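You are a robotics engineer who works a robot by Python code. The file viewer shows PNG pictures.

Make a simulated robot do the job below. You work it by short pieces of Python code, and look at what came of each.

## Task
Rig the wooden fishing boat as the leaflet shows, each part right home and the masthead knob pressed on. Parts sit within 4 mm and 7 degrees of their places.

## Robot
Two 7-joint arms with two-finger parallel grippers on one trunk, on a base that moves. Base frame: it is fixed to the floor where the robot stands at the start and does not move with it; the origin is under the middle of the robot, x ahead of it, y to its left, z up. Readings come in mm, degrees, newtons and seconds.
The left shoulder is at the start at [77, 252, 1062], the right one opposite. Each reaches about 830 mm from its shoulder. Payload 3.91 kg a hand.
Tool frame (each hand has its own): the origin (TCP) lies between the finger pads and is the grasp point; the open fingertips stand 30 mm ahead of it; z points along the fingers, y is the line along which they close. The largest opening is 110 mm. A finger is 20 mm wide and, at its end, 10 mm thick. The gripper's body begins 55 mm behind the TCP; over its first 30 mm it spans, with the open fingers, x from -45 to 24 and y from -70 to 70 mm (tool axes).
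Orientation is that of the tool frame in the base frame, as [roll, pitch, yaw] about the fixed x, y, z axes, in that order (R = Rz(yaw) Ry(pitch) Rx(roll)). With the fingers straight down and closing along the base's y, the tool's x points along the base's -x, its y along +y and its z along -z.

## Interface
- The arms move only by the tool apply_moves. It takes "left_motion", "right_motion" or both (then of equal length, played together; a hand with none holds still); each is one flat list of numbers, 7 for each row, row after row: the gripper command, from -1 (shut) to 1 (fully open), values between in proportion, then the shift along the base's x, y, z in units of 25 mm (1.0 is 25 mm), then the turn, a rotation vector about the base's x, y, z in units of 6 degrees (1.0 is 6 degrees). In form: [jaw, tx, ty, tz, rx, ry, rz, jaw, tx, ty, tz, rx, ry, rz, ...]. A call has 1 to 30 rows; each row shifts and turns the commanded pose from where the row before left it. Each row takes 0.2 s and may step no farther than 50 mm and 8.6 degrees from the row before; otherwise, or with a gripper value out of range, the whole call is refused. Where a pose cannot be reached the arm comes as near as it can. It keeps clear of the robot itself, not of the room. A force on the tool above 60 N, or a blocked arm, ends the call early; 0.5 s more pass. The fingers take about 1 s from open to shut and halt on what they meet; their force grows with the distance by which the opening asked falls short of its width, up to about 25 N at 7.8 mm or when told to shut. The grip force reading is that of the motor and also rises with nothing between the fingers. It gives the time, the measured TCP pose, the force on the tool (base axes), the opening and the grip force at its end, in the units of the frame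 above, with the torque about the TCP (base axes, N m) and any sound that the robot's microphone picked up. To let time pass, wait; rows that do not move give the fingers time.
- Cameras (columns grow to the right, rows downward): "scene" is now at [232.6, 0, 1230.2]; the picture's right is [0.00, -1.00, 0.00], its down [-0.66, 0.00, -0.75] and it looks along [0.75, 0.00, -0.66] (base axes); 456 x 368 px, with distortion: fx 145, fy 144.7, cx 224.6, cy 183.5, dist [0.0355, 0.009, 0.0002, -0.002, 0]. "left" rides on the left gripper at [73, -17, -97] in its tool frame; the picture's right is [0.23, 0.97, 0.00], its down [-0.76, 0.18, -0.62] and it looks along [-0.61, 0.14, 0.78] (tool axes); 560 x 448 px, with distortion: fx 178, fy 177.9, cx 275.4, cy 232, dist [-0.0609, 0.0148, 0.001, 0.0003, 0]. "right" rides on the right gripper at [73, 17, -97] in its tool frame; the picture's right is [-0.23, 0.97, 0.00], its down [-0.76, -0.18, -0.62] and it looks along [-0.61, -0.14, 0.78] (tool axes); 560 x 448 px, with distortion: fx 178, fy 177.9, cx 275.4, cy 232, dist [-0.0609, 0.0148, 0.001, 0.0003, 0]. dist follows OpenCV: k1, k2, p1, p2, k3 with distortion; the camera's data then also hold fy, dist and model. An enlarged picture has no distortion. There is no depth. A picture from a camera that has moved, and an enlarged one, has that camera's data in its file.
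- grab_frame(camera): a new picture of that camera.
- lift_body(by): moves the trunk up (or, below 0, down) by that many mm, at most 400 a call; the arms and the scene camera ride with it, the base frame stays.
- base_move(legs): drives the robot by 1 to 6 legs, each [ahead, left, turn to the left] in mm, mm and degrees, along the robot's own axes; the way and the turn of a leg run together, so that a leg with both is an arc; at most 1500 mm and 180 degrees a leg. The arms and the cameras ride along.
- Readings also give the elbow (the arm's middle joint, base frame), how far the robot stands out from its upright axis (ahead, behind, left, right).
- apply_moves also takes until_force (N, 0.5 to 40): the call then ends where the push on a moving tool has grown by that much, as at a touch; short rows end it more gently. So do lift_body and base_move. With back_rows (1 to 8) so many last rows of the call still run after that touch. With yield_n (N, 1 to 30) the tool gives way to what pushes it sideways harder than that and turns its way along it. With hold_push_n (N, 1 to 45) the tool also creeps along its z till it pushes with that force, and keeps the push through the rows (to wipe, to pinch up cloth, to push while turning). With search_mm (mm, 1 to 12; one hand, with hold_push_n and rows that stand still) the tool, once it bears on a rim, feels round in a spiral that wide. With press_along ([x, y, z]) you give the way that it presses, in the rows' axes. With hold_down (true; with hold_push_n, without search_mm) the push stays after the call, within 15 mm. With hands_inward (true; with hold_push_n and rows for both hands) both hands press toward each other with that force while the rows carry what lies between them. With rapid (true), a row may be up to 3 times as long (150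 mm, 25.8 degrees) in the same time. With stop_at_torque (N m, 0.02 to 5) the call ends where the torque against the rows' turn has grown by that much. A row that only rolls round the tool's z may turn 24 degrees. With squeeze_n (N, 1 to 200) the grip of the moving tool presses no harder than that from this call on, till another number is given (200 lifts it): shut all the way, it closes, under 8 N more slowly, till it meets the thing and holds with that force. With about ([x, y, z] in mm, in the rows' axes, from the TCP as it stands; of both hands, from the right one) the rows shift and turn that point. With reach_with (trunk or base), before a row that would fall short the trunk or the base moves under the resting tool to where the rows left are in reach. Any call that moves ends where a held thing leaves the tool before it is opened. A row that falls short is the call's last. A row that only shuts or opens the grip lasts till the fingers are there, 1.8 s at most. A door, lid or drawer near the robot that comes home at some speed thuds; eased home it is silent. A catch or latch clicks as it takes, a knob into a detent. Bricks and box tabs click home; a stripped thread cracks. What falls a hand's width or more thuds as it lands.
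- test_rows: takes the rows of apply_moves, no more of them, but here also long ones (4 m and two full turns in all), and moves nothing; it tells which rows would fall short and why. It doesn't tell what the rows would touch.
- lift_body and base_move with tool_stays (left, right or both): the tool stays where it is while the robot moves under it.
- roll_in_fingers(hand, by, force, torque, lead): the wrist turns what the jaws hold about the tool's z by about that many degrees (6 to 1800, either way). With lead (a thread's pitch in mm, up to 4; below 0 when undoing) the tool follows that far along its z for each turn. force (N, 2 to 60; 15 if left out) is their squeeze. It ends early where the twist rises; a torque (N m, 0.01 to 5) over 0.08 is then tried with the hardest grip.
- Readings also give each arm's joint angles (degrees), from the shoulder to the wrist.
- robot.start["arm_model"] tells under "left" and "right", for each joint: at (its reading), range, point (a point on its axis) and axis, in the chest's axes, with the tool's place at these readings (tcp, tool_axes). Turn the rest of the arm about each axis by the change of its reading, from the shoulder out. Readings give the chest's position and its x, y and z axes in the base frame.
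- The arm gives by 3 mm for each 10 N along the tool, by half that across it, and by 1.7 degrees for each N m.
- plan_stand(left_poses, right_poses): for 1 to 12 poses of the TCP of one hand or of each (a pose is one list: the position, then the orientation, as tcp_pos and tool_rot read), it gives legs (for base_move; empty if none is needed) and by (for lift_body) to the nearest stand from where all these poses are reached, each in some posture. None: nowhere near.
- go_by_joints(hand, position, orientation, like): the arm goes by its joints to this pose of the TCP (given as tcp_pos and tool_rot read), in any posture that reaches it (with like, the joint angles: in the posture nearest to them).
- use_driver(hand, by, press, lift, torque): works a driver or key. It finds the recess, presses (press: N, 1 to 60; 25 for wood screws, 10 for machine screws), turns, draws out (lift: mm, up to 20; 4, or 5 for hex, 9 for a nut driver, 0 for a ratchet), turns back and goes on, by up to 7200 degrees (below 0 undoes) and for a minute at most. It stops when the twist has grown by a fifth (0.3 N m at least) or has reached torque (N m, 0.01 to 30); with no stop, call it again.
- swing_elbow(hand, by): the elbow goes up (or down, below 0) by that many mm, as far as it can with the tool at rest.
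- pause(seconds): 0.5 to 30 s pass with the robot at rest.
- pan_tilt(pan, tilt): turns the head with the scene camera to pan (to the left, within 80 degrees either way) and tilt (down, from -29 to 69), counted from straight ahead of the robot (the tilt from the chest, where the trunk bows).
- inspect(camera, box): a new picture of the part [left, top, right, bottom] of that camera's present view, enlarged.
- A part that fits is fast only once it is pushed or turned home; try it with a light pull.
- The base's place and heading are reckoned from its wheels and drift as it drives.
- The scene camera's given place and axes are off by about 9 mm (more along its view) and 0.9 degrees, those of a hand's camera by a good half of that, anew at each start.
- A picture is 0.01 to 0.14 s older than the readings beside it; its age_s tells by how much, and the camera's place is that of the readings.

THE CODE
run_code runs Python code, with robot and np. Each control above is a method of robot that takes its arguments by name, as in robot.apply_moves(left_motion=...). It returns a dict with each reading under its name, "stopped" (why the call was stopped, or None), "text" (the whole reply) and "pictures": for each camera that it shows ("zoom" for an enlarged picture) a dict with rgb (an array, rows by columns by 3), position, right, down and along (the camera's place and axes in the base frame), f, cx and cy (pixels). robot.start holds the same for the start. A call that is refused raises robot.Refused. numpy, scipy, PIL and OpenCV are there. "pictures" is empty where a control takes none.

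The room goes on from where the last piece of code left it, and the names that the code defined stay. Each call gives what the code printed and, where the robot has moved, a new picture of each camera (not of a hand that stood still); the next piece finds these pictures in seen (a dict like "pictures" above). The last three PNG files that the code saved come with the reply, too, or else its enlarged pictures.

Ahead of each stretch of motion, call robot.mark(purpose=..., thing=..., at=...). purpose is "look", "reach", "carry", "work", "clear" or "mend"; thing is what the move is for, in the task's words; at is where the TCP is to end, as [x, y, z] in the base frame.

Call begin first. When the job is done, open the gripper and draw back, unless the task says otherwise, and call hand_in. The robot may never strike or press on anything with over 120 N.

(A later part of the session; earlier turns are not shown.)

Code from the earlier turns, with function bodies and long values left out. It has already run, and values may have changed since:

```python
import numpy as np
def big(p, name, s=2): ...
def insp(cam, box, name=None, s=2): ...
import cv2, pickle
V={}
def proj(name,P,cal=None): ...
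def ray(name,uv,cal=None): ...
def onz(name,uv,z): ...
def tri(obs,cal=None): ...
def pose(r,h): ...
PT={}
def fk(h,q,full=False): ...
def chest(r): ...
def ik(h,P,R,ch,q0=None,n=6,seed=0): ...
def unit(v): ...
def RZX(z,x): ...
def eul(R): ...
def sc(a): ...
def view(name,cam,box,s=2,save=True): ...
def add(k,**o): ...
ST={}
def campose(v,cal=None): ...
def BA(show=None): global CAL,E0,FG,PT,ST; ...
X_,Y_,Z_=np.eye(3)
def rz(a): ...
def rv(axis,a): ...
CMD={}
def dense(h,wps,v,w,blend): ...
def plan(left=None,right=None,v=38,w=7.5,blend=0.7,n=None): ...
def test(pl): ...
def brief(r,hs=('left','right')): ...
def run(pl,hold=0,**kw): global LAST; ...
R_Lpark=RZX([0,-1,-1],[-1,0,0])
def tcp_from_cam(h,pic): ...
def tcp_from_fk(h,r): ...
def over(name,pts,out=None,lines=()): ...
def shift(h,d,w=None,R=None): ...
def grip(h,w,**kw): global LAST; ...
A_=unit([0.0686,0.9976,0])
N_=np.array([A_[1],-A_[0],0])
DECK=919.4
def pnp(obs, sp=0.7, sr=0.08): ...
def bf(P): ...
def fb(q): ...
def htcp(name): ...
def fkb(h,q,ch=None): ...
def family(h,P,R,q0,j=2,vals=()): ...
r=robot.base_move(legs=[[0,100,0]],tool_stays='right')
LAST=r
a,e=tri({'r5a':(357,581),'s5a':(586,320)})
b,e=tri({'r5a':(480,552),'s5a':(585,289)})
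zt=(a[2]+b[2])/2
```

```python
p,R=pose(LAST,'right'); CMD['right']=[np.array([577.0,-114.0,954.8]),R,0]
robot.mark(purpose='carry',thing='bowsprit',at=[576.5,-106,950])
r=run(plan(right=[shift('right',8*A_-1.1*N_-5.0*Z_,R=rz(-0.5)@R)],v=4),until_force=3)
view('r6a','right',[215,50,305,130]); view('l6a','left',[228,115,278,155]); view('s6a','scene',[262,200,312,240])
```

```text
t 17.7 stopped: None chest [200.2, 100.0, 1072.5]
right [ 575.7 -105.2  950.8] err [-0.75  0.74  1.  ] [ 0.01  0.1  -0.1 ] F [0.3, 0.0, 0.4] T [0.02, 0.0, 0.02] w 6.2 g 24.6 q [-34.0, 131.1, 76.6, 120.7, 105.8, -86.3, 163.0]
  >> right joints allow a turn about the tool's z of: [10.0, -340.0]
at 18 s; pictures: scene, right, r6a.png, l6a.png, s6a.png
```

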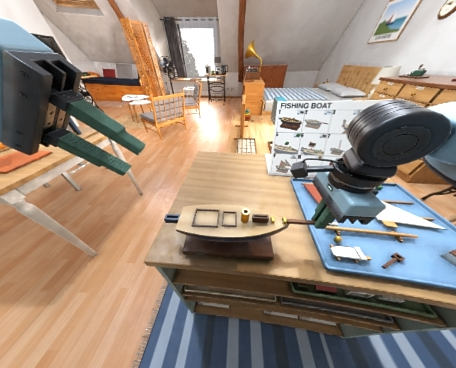

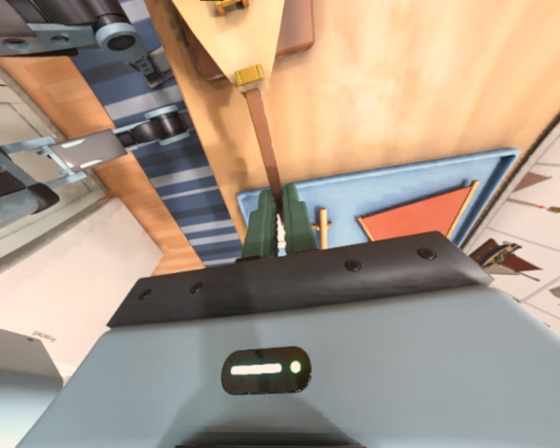

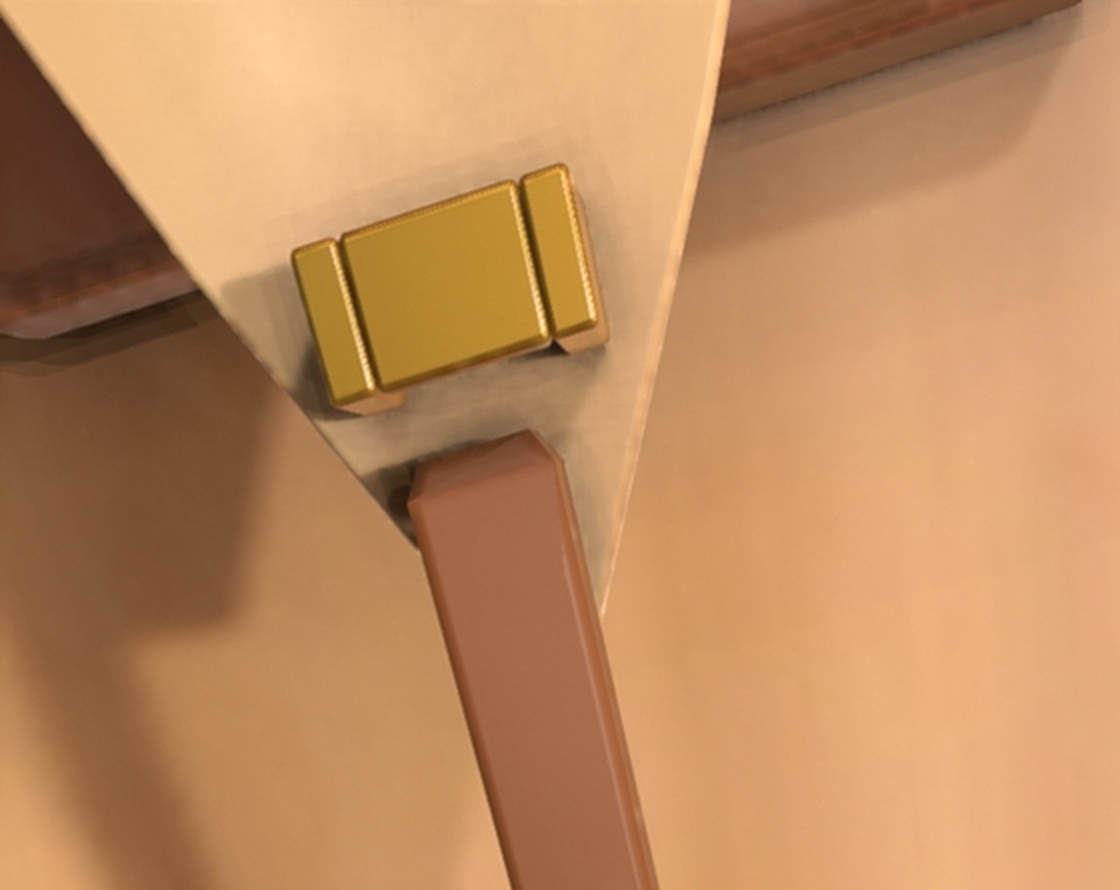

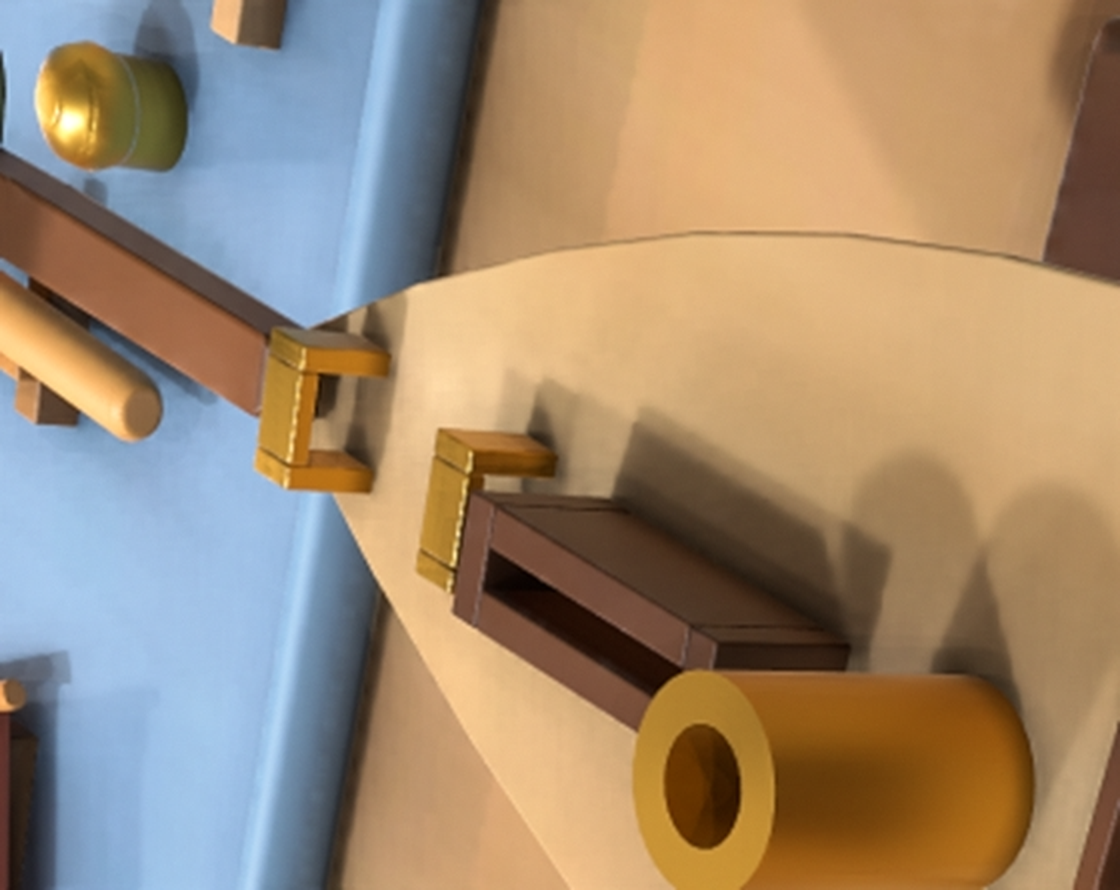

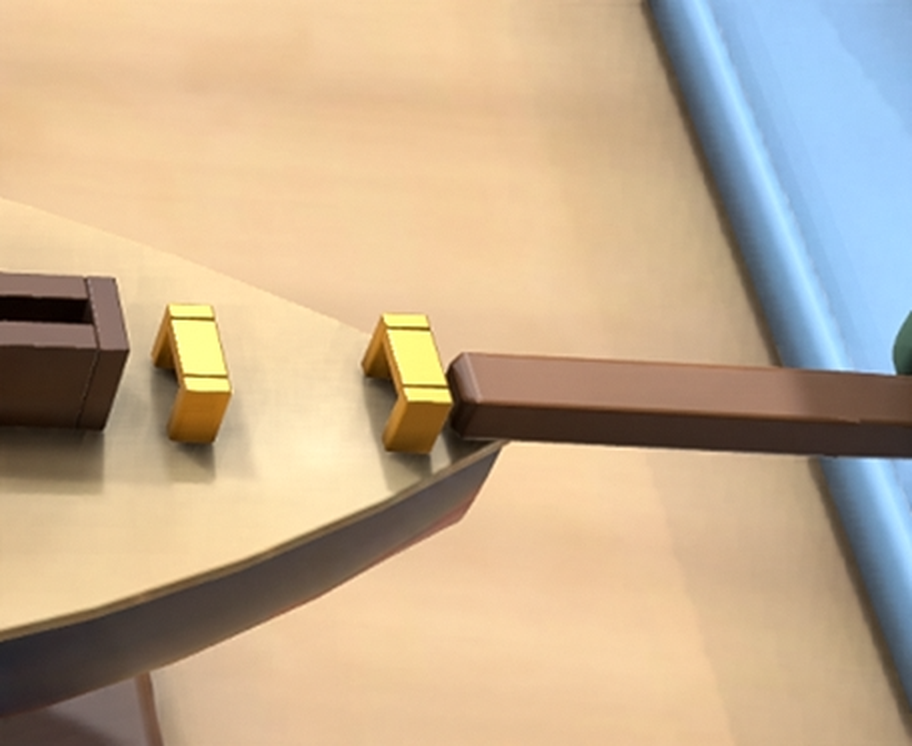

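```python
ST[V['r6a']['st']]=np.zeros(6)
for uv in [(378,392),(551,338),(340,238),(519,180)]: print('hoop in',bf(onz('r6a',uv,DECK+11.1)))
for uv in [(407,505),(511,888),(561,468),(654,888)]: print(bf(onz('r6a',uv,DECK+8.4)))
pnp({'s6a':{'h1_FB':(427,314),'h1_FS':(381,313),'h1_NB':(452,402),'h1_NS':(405,401),'h2_FB':(212,305),'h2_FS':(167,304),'h2_NB':(232,392),'h2_NS':(184,391),'slot_FB':(114,278),'slot_NB':(130,351)}},sp=1.5,sr=.12)
for z in (8,8.5,9): print(z,[bf(onz('s6a',uv,DECK+z)) for uv in [(465,352),(471,403),(800,369),(800,419)]])
print(htcp('r6a'))
test(plan(right=[shift('right',46*A_)],v=5))
```

```text
hoop in [ -3.98 -97.22  11.1 ]
hoop in [  4.97 -97.21  11.1 ]
hoop in [ -3.85 -91.55  11.1 ]
hoop in [  5.07 -91.55  11.1 ]
[  -4.4  -101.62    8.4 ]
[  -4.26 -119.6     8.4 ]
[   3.89 -101.98    8.4 ]
[   3.9  -121.46    8.4 ]
pnp ('scene', (np.float64(373.4), np.float64(100.2), np.float64(1229.2))) [-0.03 -0.77  0.04 -0.    0.   -0.04] max res 1.9
8 [array([   3.59, -102.73,    8.  ]), array([  -4.38, -101.45,    8.  ]), array([   3.32, -145.83,    8.  ]), array([  -4.48, -143.11,    8.  ])]
8.5 [array([   3.22, -102.5 ,    8.5 ]), array([  -4.74, -101.22,    8.5 ]), array([   2.96, -145.52,    8.5 ]), array([  -4.83, -142.82,    8.5 ])]
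9 [array([   2.85, -102.27,    9.  ]), array([  -5.09, -100.99,    9.  ]), array([   2.59, -145.22,    9.  ]), array([  -5.18, -142.52,    9.  ])]
[ 576.14 -105.78  949.7 ]
{'right': 12} every row is in reach
at 18 s; pictures: scene
```

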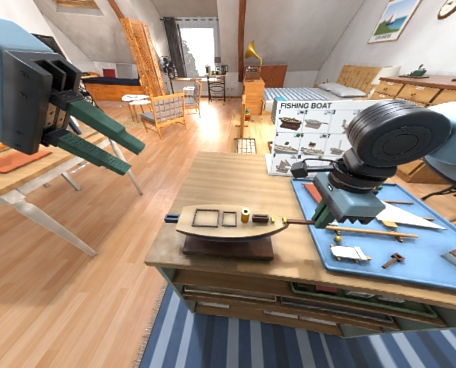

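```python
robot.mark(purpose='work',thing='bowsprit',at=[580,-61,950])
r=run(plan(right=[shift('right',1.5*A_+0.7*N_),shift('right',45.5*A_+0.7*N_)],v=4,blend=0),until_force=3.5)
view('r7a','right',[205,40,325,200]); view('s7a','scene',[245,195,320,250])
```

```text
t 20.5 stopped: stopped in row 12 (right hand): the force on the tool changed by as much as was asked; the commanded pose now lies on the row's line, as far along as the tool got chest [200.1, 100.0, 1072.5]
right [579.4 -72.2 949.4] err [0. 0. 0.] [0. 0. 0.] F [-0.8, -0.5, 0.6] T [-0.01, -0.03, 0.03] w 6.2 g 25.1 q [-33.8, 137.0, 76.2, 118.6, 106.7, -84.4, 166.3]
  >> right joints allow a turn about the tool's z of: [10.0, -340.0]
  >> stopped in row 12 (right hand): the force on the tool changed by as much as was asked; the commanded pose now lies on the row's line, as far along as the tool got
at 21 s; pictures: scene, right, r7a.png, s7a.png
```

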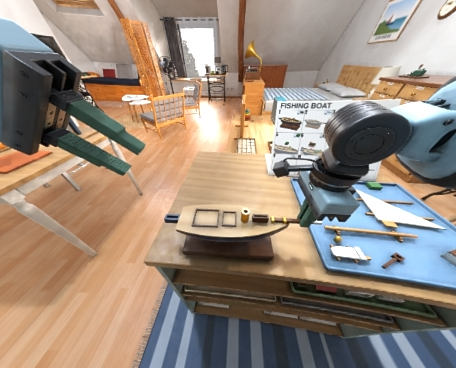

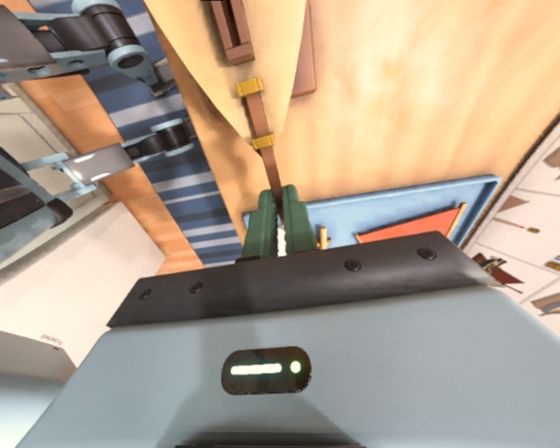

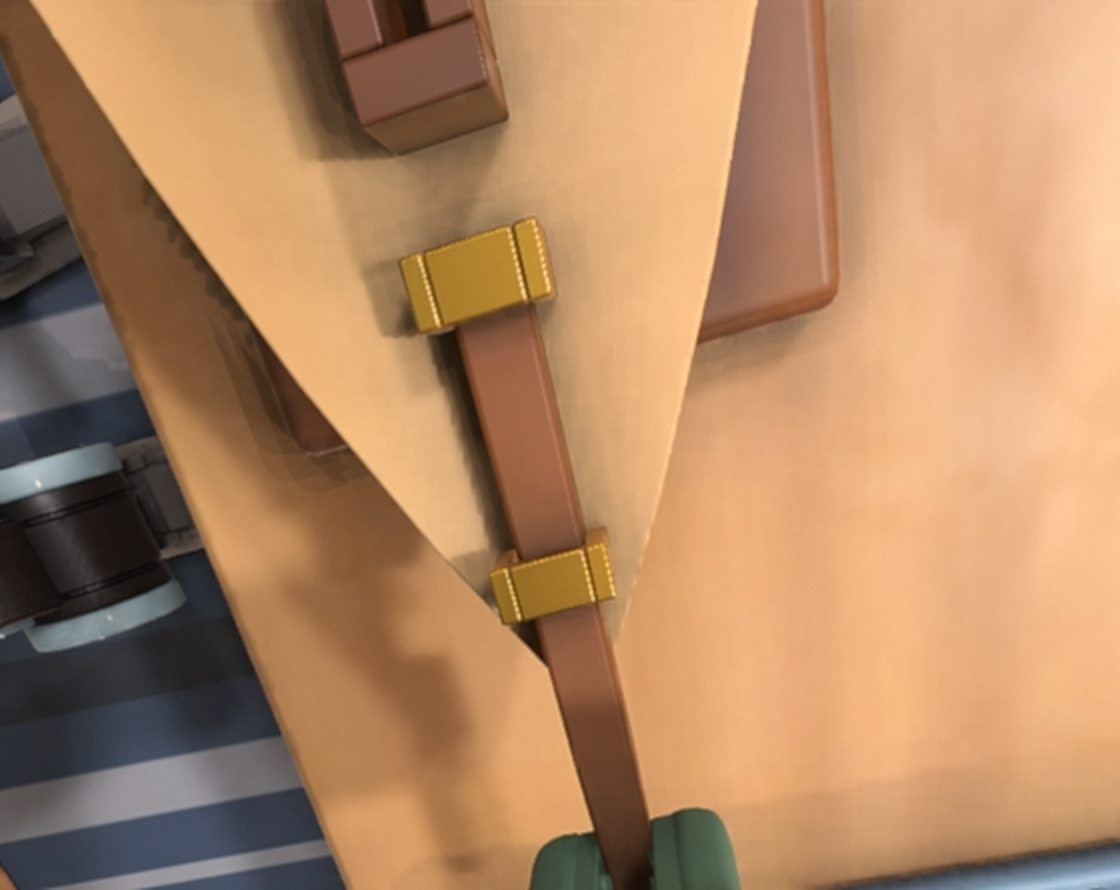

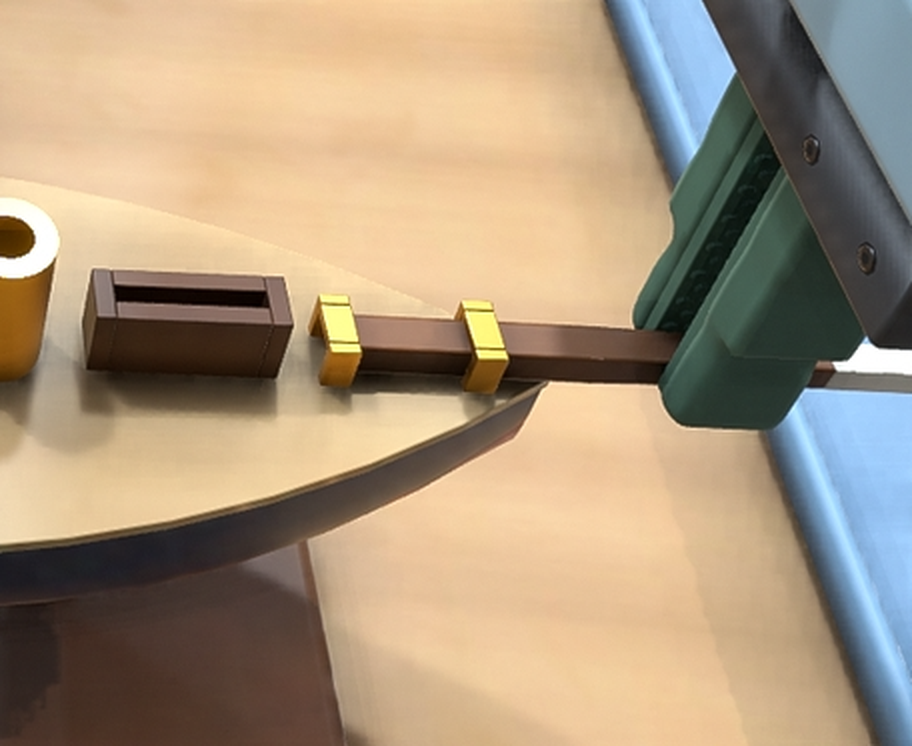

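```python
view('r7b','right',[225,70,295,160],save=True); view('l7a','left',[228,115,278,155])
pnp({'s7a':{'h1_FB':(490,301),'h1_FS':(459,300),'h1_NB':(509,361),'h1_NS':(477,360),'h2_FB':(348,296),'h2_FS':(318,295),'h2_NB':(362,354),'h2_NS':(330,353),'slot_FB':(285,277),'slot_NB':(294,325),'slot_FS':(92,268),'slot_NS':(97,316)}},sp=1.5,sr=.12)
print(htcp('r7a'))
```

```text
pnp ('scene', (np.float64(373.2), np.float64(100.2), np.float64(1229.2))) [-0.23 -0.86 -0.06 -0.04  0.01 -0.02] max res 2.0
[579.45 -72.81 948.28]
at 21 s; pictures: r7b.png, l7a.png
```

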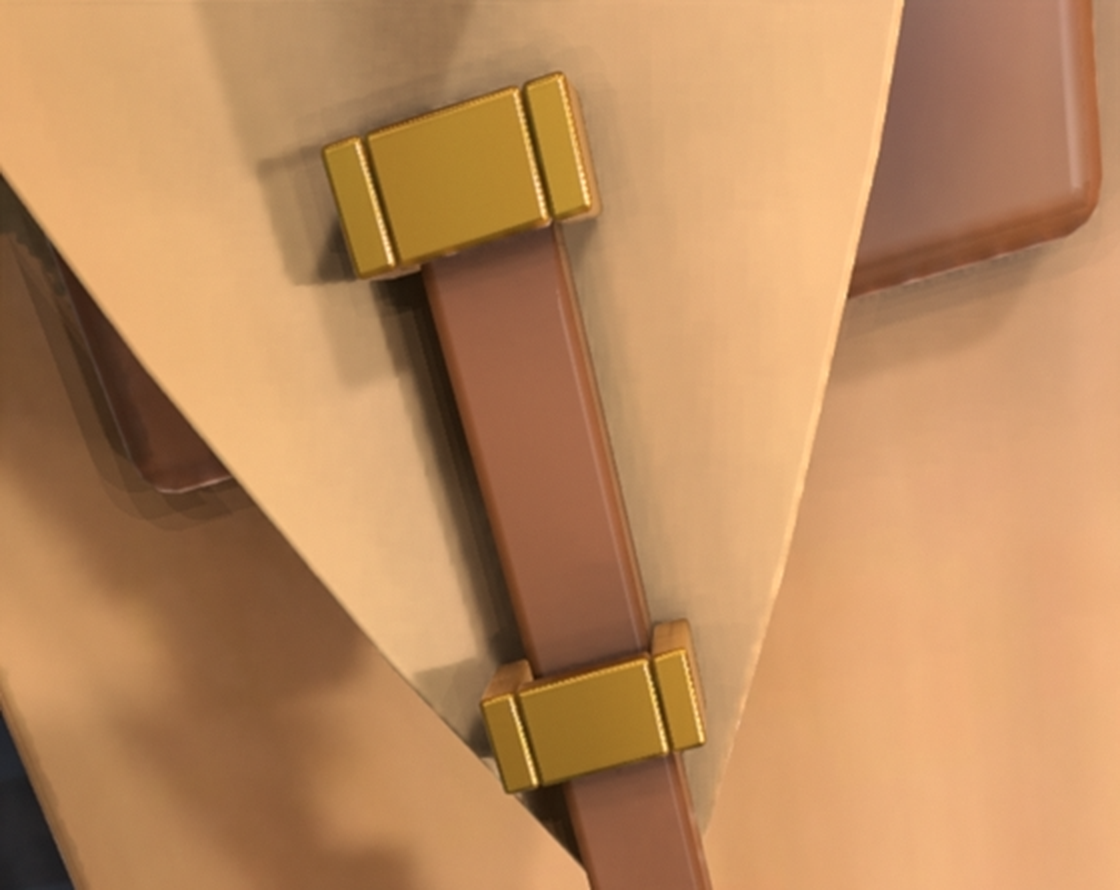

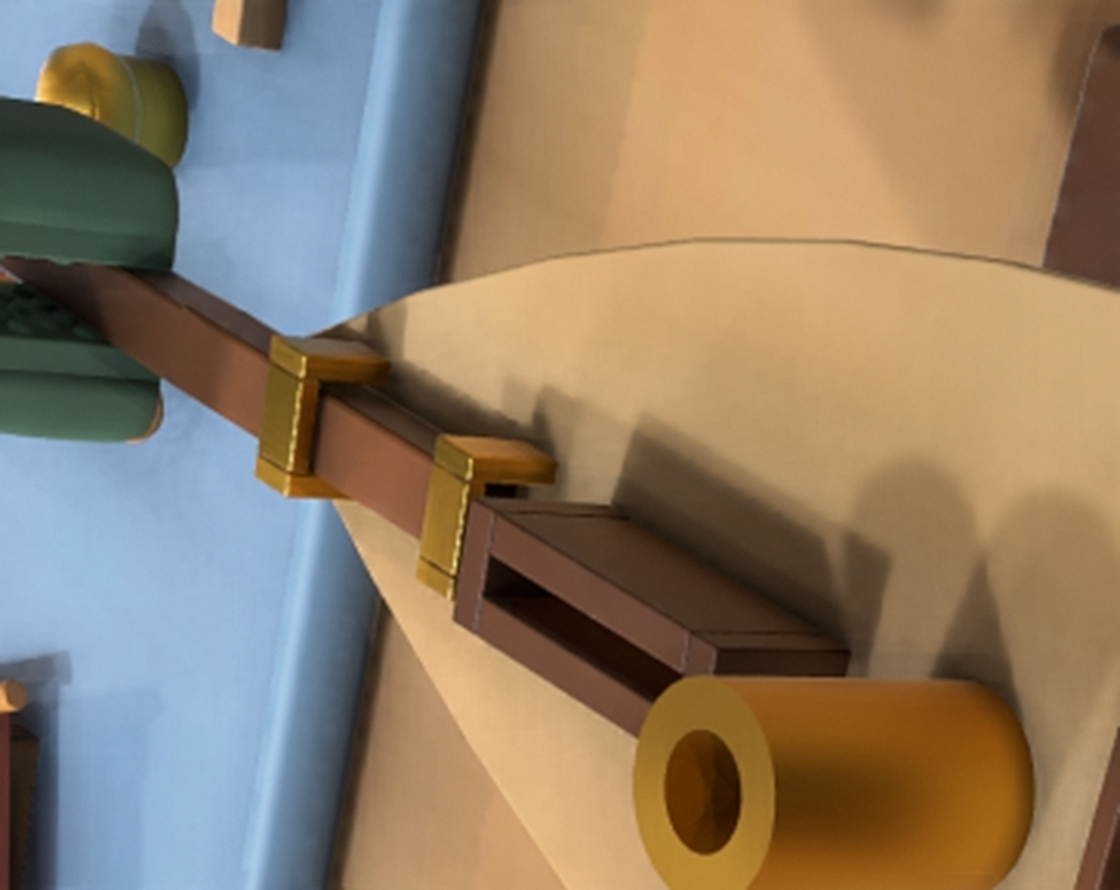

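```python
for uv in [(396,267),(553,220),(365,135),(522,87),(539,788),(671,753),(519,689),(652,654)]: print('hoop in',bf(onz('r7b',uv,DECK+11.1)))
for z in (8.0,):
  for uv in [(422,268),(533,675),(587,888),(556,228),(648,620),(710,880)]: print(bf(onz('r7b',uv,DECK+z)))
for z in (7.5,8,8.5): print(z,[bf(onz('s7a',uv,DECK+z)) for uv in [(400,316),(400,349),(600,326),(600,358)]])
def flow(n1,n2,uv,r=25):
    a=cv2.cvtColor(V[n1]['img'],cv2.COLOR_RGB2GRAY);b=cv2.cvtColor(V[n2]['img'],cv2.COLOR_RGB2GRAY)
    p,st,e=cv2.calcOpticalFlowPyrLK(a,b,np.float32([uv]),None,winSize=(2*r+1,2*r+1),maxLevel=2); return p[0]-np.array(uv)
for uv in [(250,35),(30,695),(700,780),(840,660),(440,450),(700,240),(1050,255)]: print(uv,flow('l6a','l7a',uv))
```

```text
hoop in [ -4.11 -68.96  11.1 ]
hoop in [  5.01 -68.95  11.1 ]
hoop in [ -3.86 -63.32  11.1 ]
hoop in [  4.93 -63.35  11.1 ]
hoop in [ -4.03 -96.71  11.1 ]
hoop in [  5.   -96.57  11.1 ]
hoop in [ -3.6  -90.77  11.1 ]
hoop in [  5.18 -90.72  11.1 ]
[ -3.14 -69.24   8.  ]
[ -2.92 -90.68   8.  ]
[  -3.06 -104.41    8.  ]
[  4.86 -69.23   8.  ]
[  5.19 -89.28   8.  ]
[   5.53 -105.8     8.  ]
7.5 [array([  5.27, -80.38,   7.5 ]), array([ -2.6 , -78.73,   7.5 ]), array([   5.09, -119.45,    7.5 ]), array([  -2.5 , -117.24,    7.5 ])]
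8 [array([  4.91, -80.18,   8.  ]), array([ -2.95, -78.54,   8.  ]), array([   4.72, -119.19,    8.  ]), array([  -2.86, -116.99,    8.  ])]
8.5 [array([  4.54, -79.99,   8.5 ]), array([ -3.31, -78.35,   8.5 ]), array([   4.35, -118.93,    8.5 ]), array([  -3.21, -116.74,    8.5 ])]
(250, 35) [0.08 1.47]
(30, 695) [0.77 0.61]
(700, 780) [-1.56  4.19]
(840, 660) [0.11 5.99]
(440, 450) [-138.17 -117.69]
(700, 240) [87.93  7.47]
(1050, 255) [-1.    6.46]
at 21 s; pictures: none, as the robot has not moved
```

```python
r=run(plan(right=[shift('right',1.0*A_-0.55*N_+0.4*Z_),shift('right',12.3*A_-0.65*N_+0.6*Z_)],v=2.2,blend=0),until_force=3.0)
view('r8a','right',[225,70,305,175]); view('l8a','left',[228,115,278,155])
for uv in [(250,35),(30,695),(700,780),(840,660),(1050,255)]: print(uv,flow('l6a','l8a',uv))
```

```text
t 22.4 stopped: None chest [200.1, 99.9, 1072.5]
right [580.1 -60.7 950.3] err [ 0.5  -0.82  0.3 ] [-0.1   0.01 -0.1 ] F [-0.1, -2.8, -0.3] T [-0.08, -0.04, -0.05] w 6.2 g 24.8 q [-33.7, 139.2, 76.2, 117.9, 107.1, -83.8, 167.6]
  >> right joints allow a turn about the tool's z of: [10.0, -340.0]
(250, 35) [0.63 0.25]
(30, 695) [0.3  0.66]
(700, 780) [2.06 6.73]
(840, 660) [-1.33  4.18]
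(1050, 255) [-0.24  3.98]
at 22 s; pictures: scene, right, r8a.png, l8a.png
```

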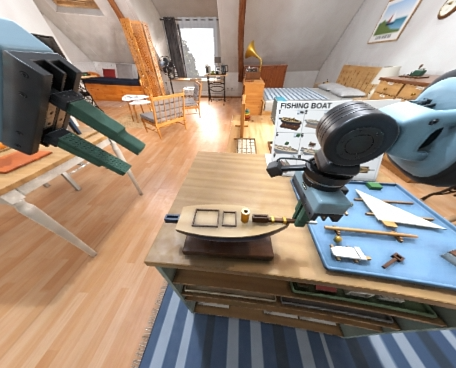

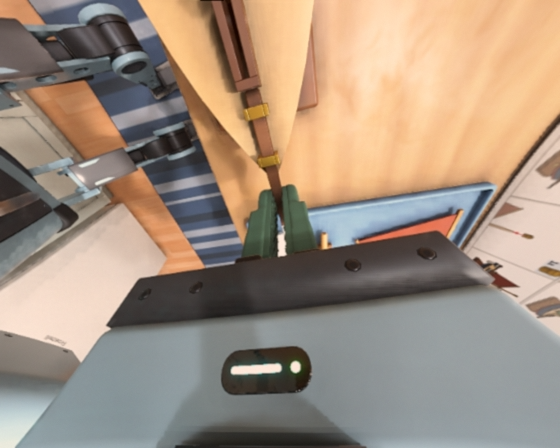

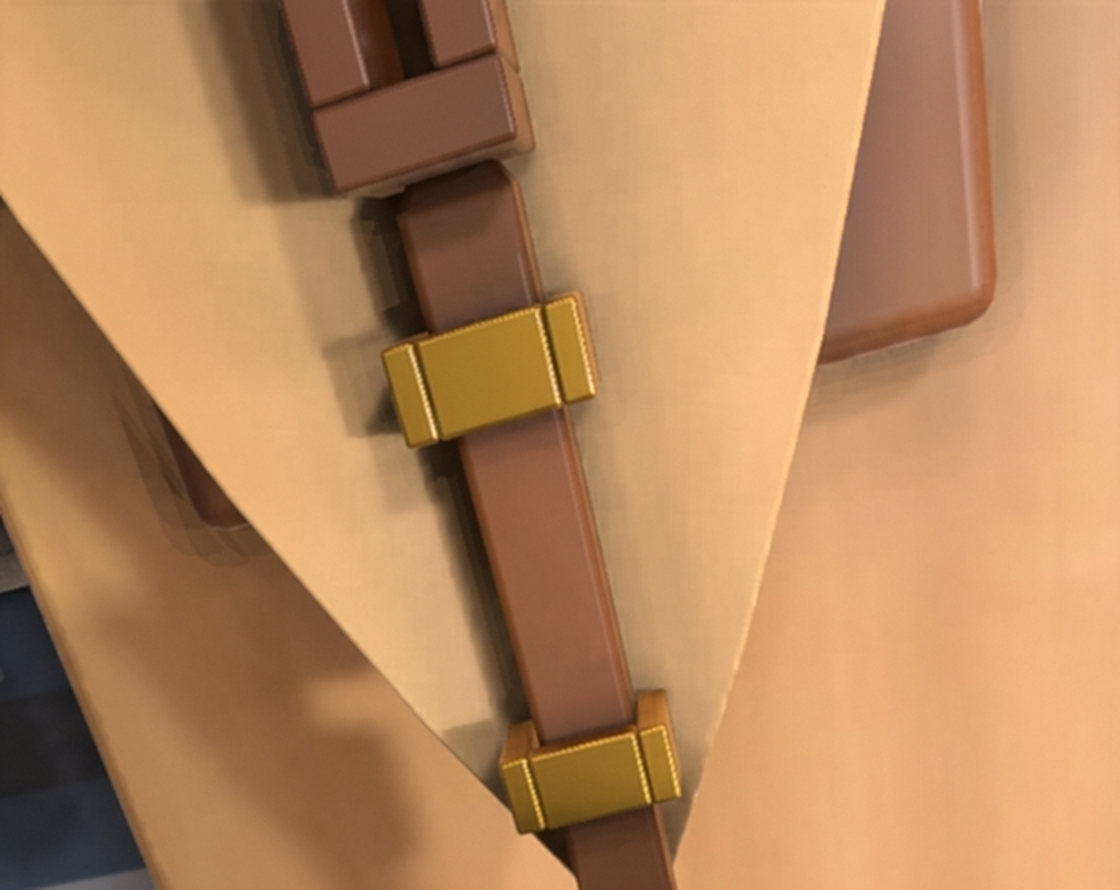

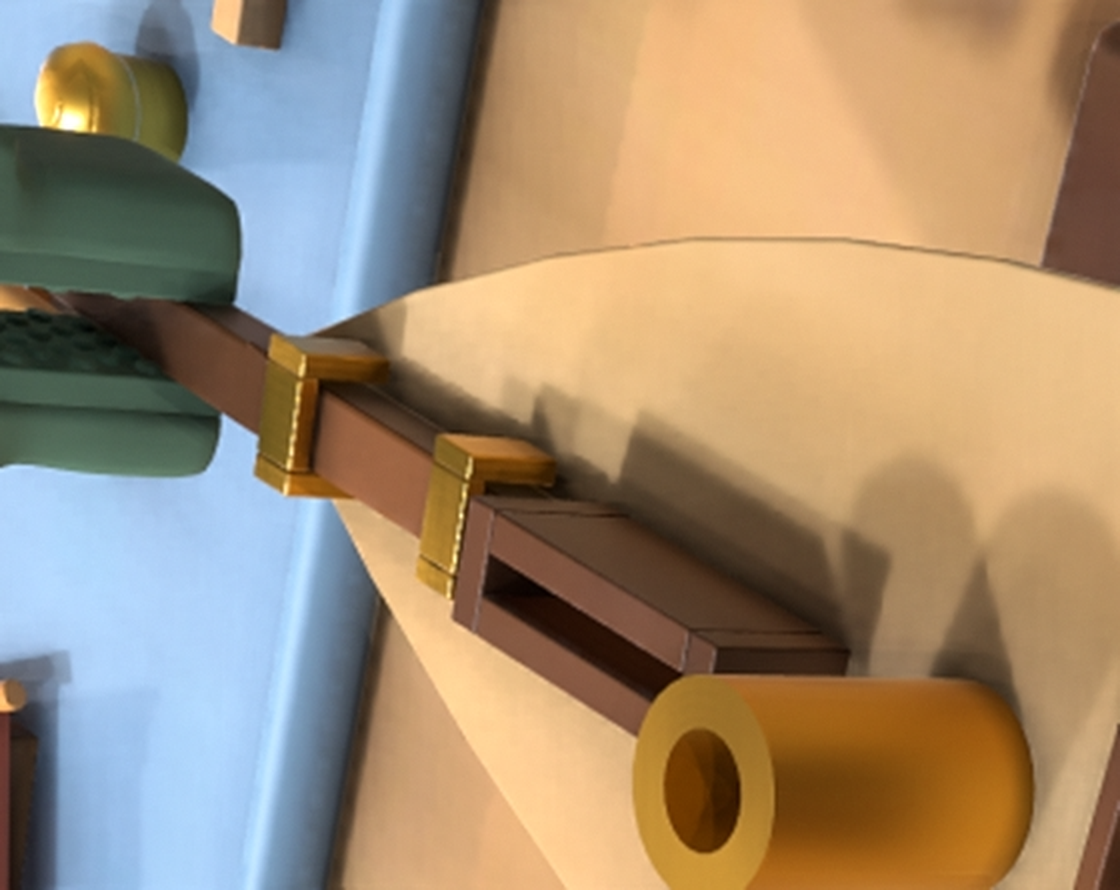

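```python
cc=np.mean([PT[k] for k in ('rud_collF','rud_collN','rud_collF2','rud_collN2')],0); f_r=unit([0.098,0.995,0]); w_r=np.array([f_r[1],-f_r[0],0]); print(cc,(PT['rud_ch1']-cc)@w_r,(PT['knob_ball']-cc)@w_r)
G_r=cc+31*f_r; G_r[2]=828.5+30; R_r=RZX([0,0,-1],f_r)
robot.mark(purpose='clear',thing='bowsprit',at=[580,-62,975])
r=grip('right',20)
p=CMD['right'][0]
pl=plan(right=[(p+[0,0,28],None,26),(G_r+[3,25,100],R_r,31.5),(G_r+[0,0,24],R_r,31.5)],v=30); t_=test(pl)
if 'every row' in t_['text']:
    robot.mark(purpose='reach',thing='rudder',at=G_r.round(1).tolist())
    r=run(pl)
    view('r9a','right',[205,110,355,250],save=False); over('r9a',list(PT)); view('s9a','scene',[255,195,335,250]); view('s9b','scene',[315,215,385,275]); print(htcp('r9a'))
```

```text
[ 544.04 -227.09  839.92] 13.57830623252602 36.75529253914156
t 23.1 stopped: None chest [200.2, 100.0, 1072.5]
right [580.  -59.4 952. ] err [0.4  0.48 2.  ] [-0.11 -0.09 -0.1 ] F [0.6, -0.1, -0.4] T [-0.01, -0.01, 0.0] w 20.1 g 0.0 q [-33.7, 139.2, 76.2, 118.0, 107.1, -83.7, 167.7]
  >> right joints allow a turn about the tool's z of: [10.0, -340.0]
{'right': 10} every row is in reach
t 25.4 stopped: None chest [201.1, 99.7, 1070.1]
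right [ 546.3 -197.3  882.9] err [-0.78 -1.06  0.4 ] [-0.23 -0.28  0.23] F [-0.2, 0.1, 0.3] T [-0.04, 0.01, 0.01] w 31.3 g 0.1 q [-36.1, 113.0, 68.3, 129.0, 95.0, -83.4, 155.7]
  >> right joints allow a turn about the tool's z of: [10.0, -320.0]
[ 545.88 -198.26  882.47]
at 25 s; pictures: scene, right, r9a.png, s9a.png, s9b.png
```

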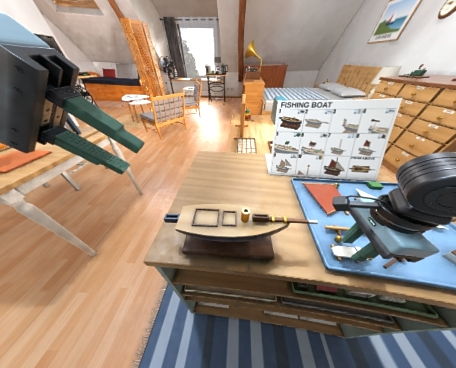

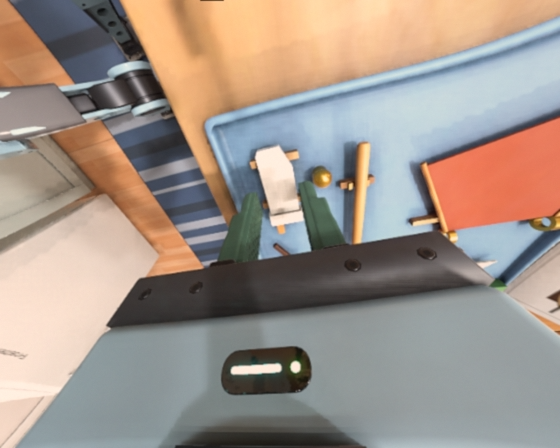

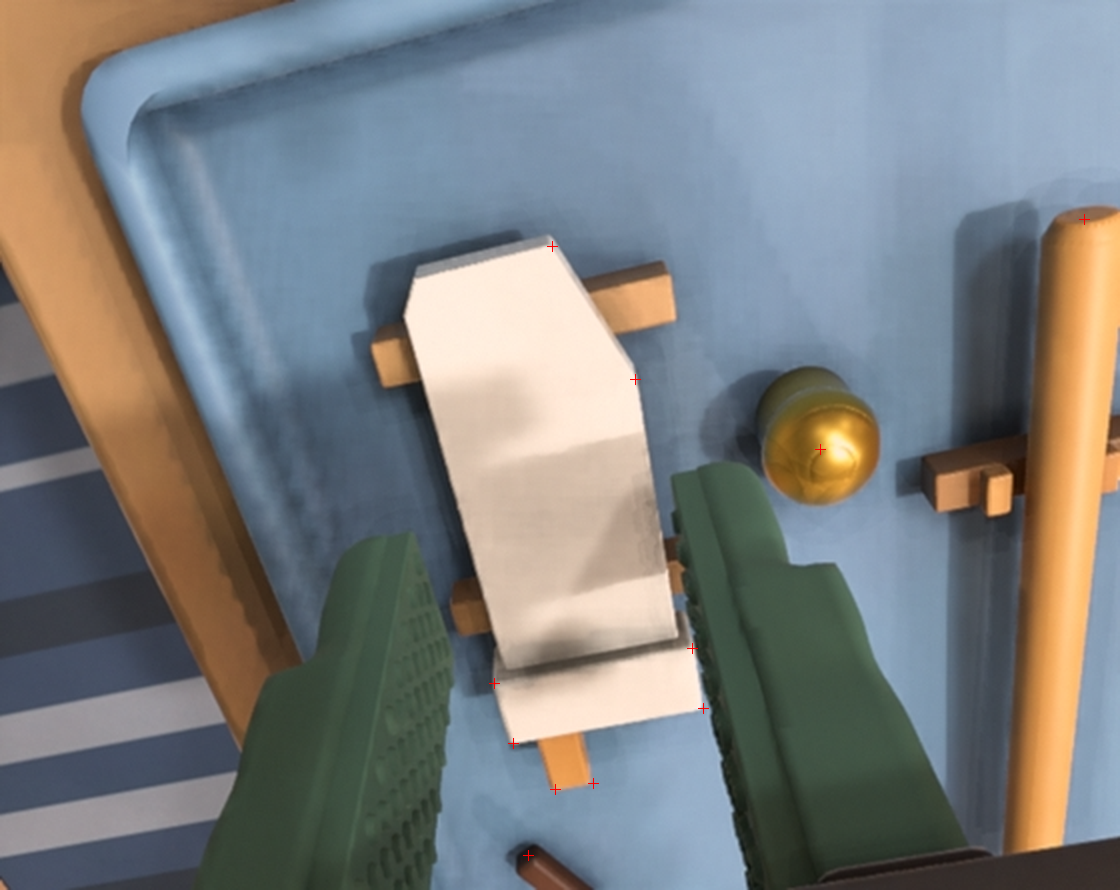

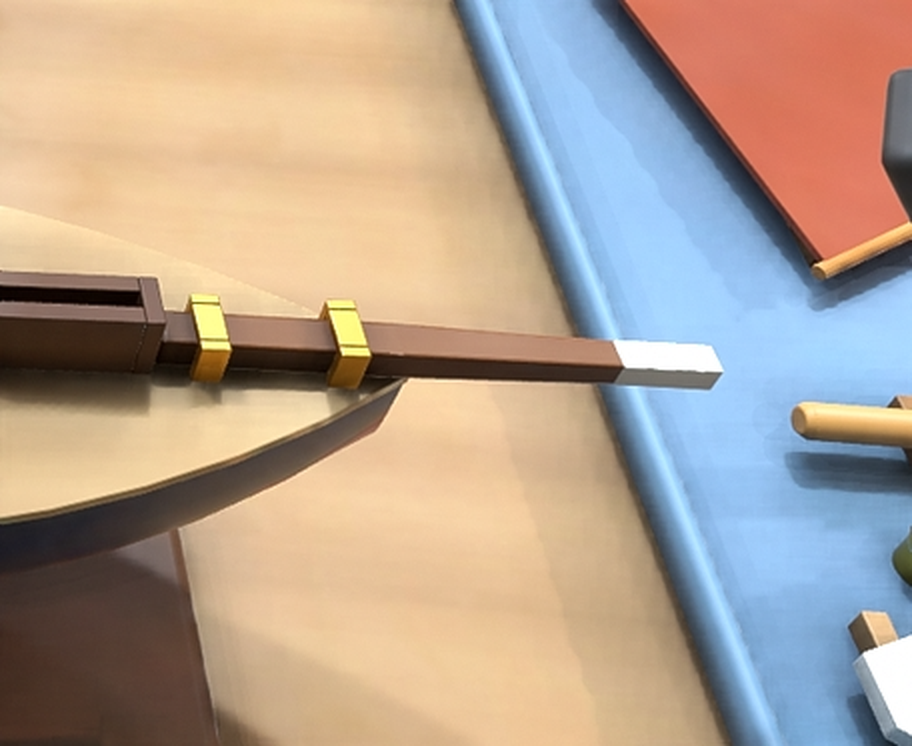

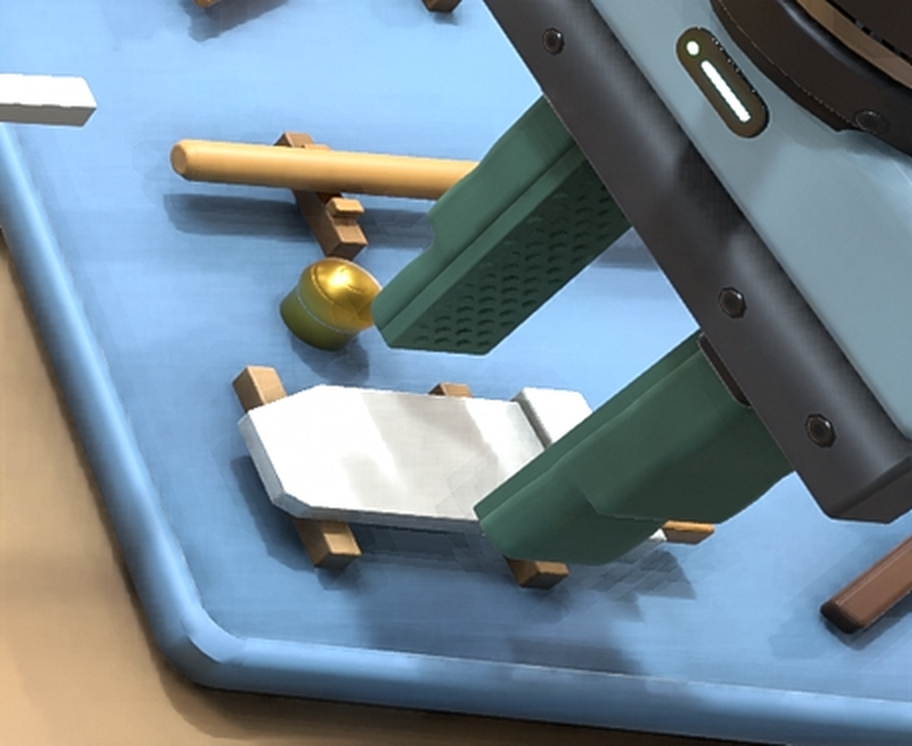

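```python
for uv in [(762,445),(881,440)]: print(onz('r9a',uv,836.5))
r=run(plan(right=[shift('right',[1.1,1.8,-5]),shift('right',[1.1,1.8,-24])],v=8,blend=0),until_force=4)
if not r['stopped']: r=grip('right',0)
view('r10a','right',[225,120,335,240]); print(htcp('r10a'))
```

```text
[ 576.02 -196.96  836.5 ]
[ 591.39 -201.47  836.5 ]
t 27.0 stopped: None chest [201.1, 99.7, 1070.1]
right [ 549.  -194.8  860.7] err [ 0.82 -0.36  2.2 ] [-0.13 -0.29  0.23] F [-0.2, -0.4, 0.8] T [0.01, 0.02, 0.01] w 31.3 g 0.1 q [-38.4, 113.9, 66.1, 128.7, 91.8, -80.3, 156.5]
  >> right joints allow a turn about the tool's z of: [10.0, -320.0]
t 27.6 stopped: None chest [201.1, 99.7, 1070.1]
right [ 549.  -194.8  860.6] err [ 0.82 -0.36  2.1 ] [-0.13 -0.29  0.23] F [0.9, 0.1, -0.1] T [0.03, -0.02, 0.0] w 25.9 g 25.1 q [-38.4, 113.9, 66.1, 128.7, 91.8, -80.2, 156.5]
  >> right joints allow a turn about the tool's z of: [10.0, -320.0]
[ 548.5  -194.09  858.34]
at 28 s; pictures: scene, right, r10a.png
```

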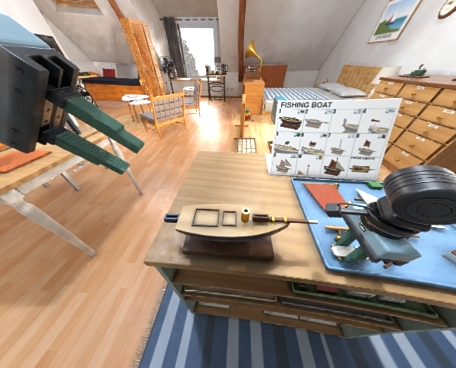

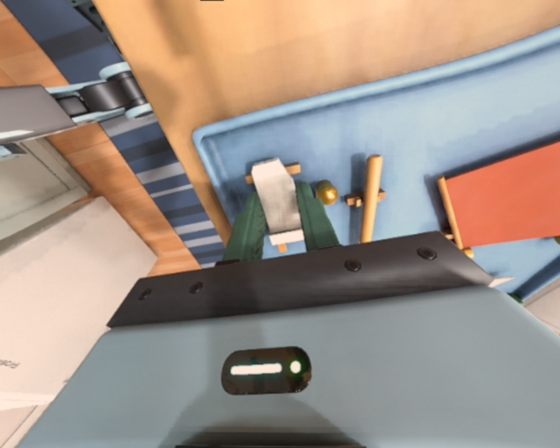

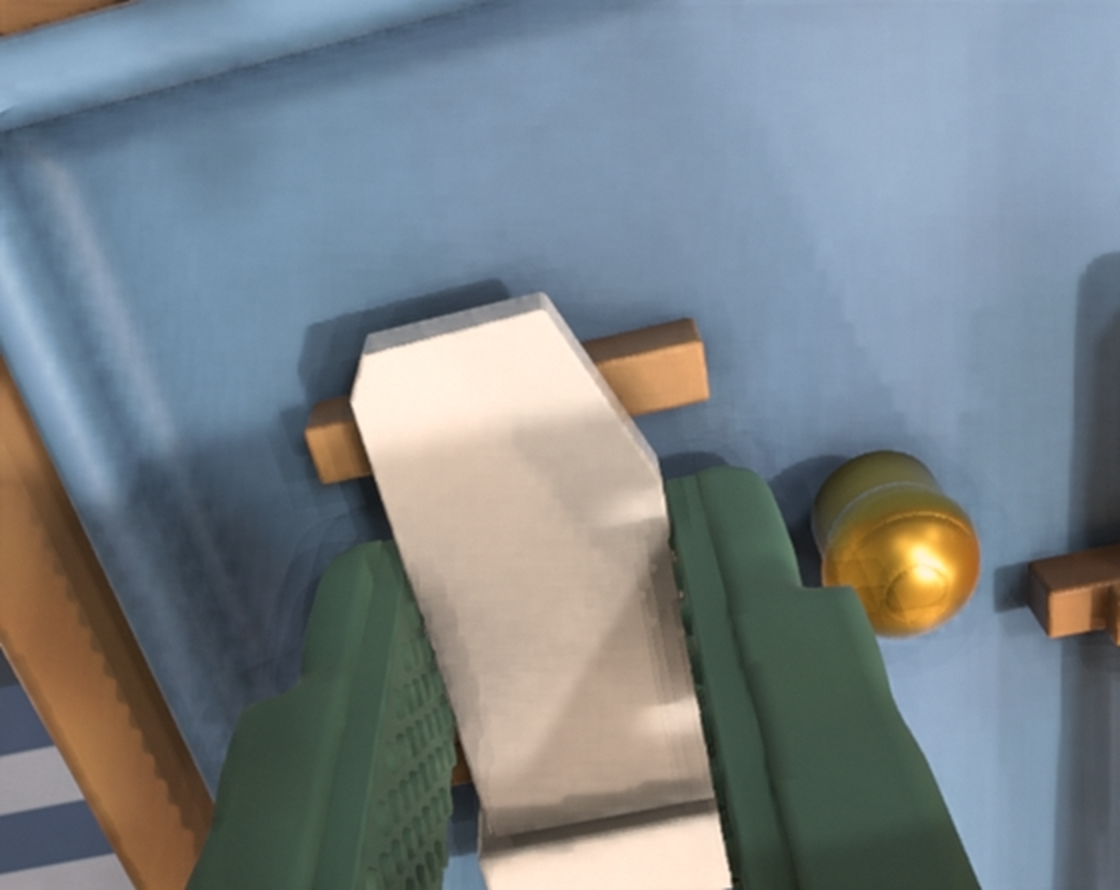

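```python
u_h=unit([0,1,1]); R_Rh=RZX([0,1,-1],-u_h); C_h=np.array([555,-10,1065.])
rud_in_R=np.array([-32.7,0,23.3]); T_Rh=C_h-R_Rh@rud_in_R
T_Lg=C_h+26.25*u_h
p=CMD['right'][0]; R0=CMD['right'][1]
Rmid=rv([1,0,0],12)@rz(95)@R0
pl=plan(right=[(p+[0,0,35],rz(2)@R0),((535,-170,1000),Rmid),(T_Rh,R_Rh)],left=[(T_Lg+50*u_h,R_Lpark,30)],w=8.2); t_=test(pl)
print(T_Rh,T_Lg)
print(ik('right',T_Rh,R_Rh,chest(LAST),q0=np.array([-30,120,60,120,100,-60,-20.]),n=1), ik('left',T_Lg,R_Lpark,chest(LAST),q0=np.array(LAST['left_joint angles']),n=1))
```

```text
{'left': 26, 'right': 26} every row is in reach
[ 555.    -49.6  1058.35] [ 555.      8.56 1083.56]
(np.float64(0.0005778767983942134), array([-24.32, 117.98,  76.31, 122.08, 136.65, -57.36, -37.04])) (np.float64(0.0027046209404150293), array([133.89,  19.81, -74.51, 107.44, -74.35,  59.83, -88.76]))
at 28 s; pictures: scene
```

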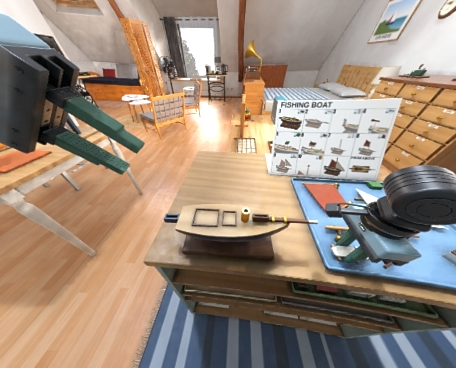

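```python
robot.mark(purpose='carry',thing='rudder',at=T_Rh.round(1).tolist())
r=run(pl)
view('l11a','left',[210,130,340,250]); view('r11a','right',[215,120,345,250]); view('s11a','scene',[255,150,365,230])
print(htcp('l11a'),htcp('r11a'))
```

```text
t 33.3 stopped: None chest [201.0, 99.2, 1073.0]
left [ 556.2   46.3 1118.1] err [ 1.2   2.38 -0.82] [ 0.1 -0.2  0.1] F [-0.4, 0.5, -0.3] T [-0.04, 0.01, -0.01] w 31.3 g 0.1 q [133.4, 24.1, -68.5, 108.0, -70.7, 66.1, -90.8]
right [ 555.4  -49.  1057.7] err [ 0.4   0.6  -0.65] [ 0.2  -0.21 -0.11] F [1.0, 0.0, -0.3] T [-0.01, 0.01, 0.0] w 25.9 g 25.3 q [-43.9, 117.5, 98.6, 122.3, 128.0, -63.7, -29.9]
  >> left joints allow a turn about the tool's z of: [80.0, -290.0]
  >> right joints allow a turn about the tool's z of: [230.0, -150.0]
[ 556.38   45.6  1118.05] [ 554.1   -50.57 1058.61]
at 33 s; pictures: scene, right, left, l11a.png, r11a.png, s11a.png
```

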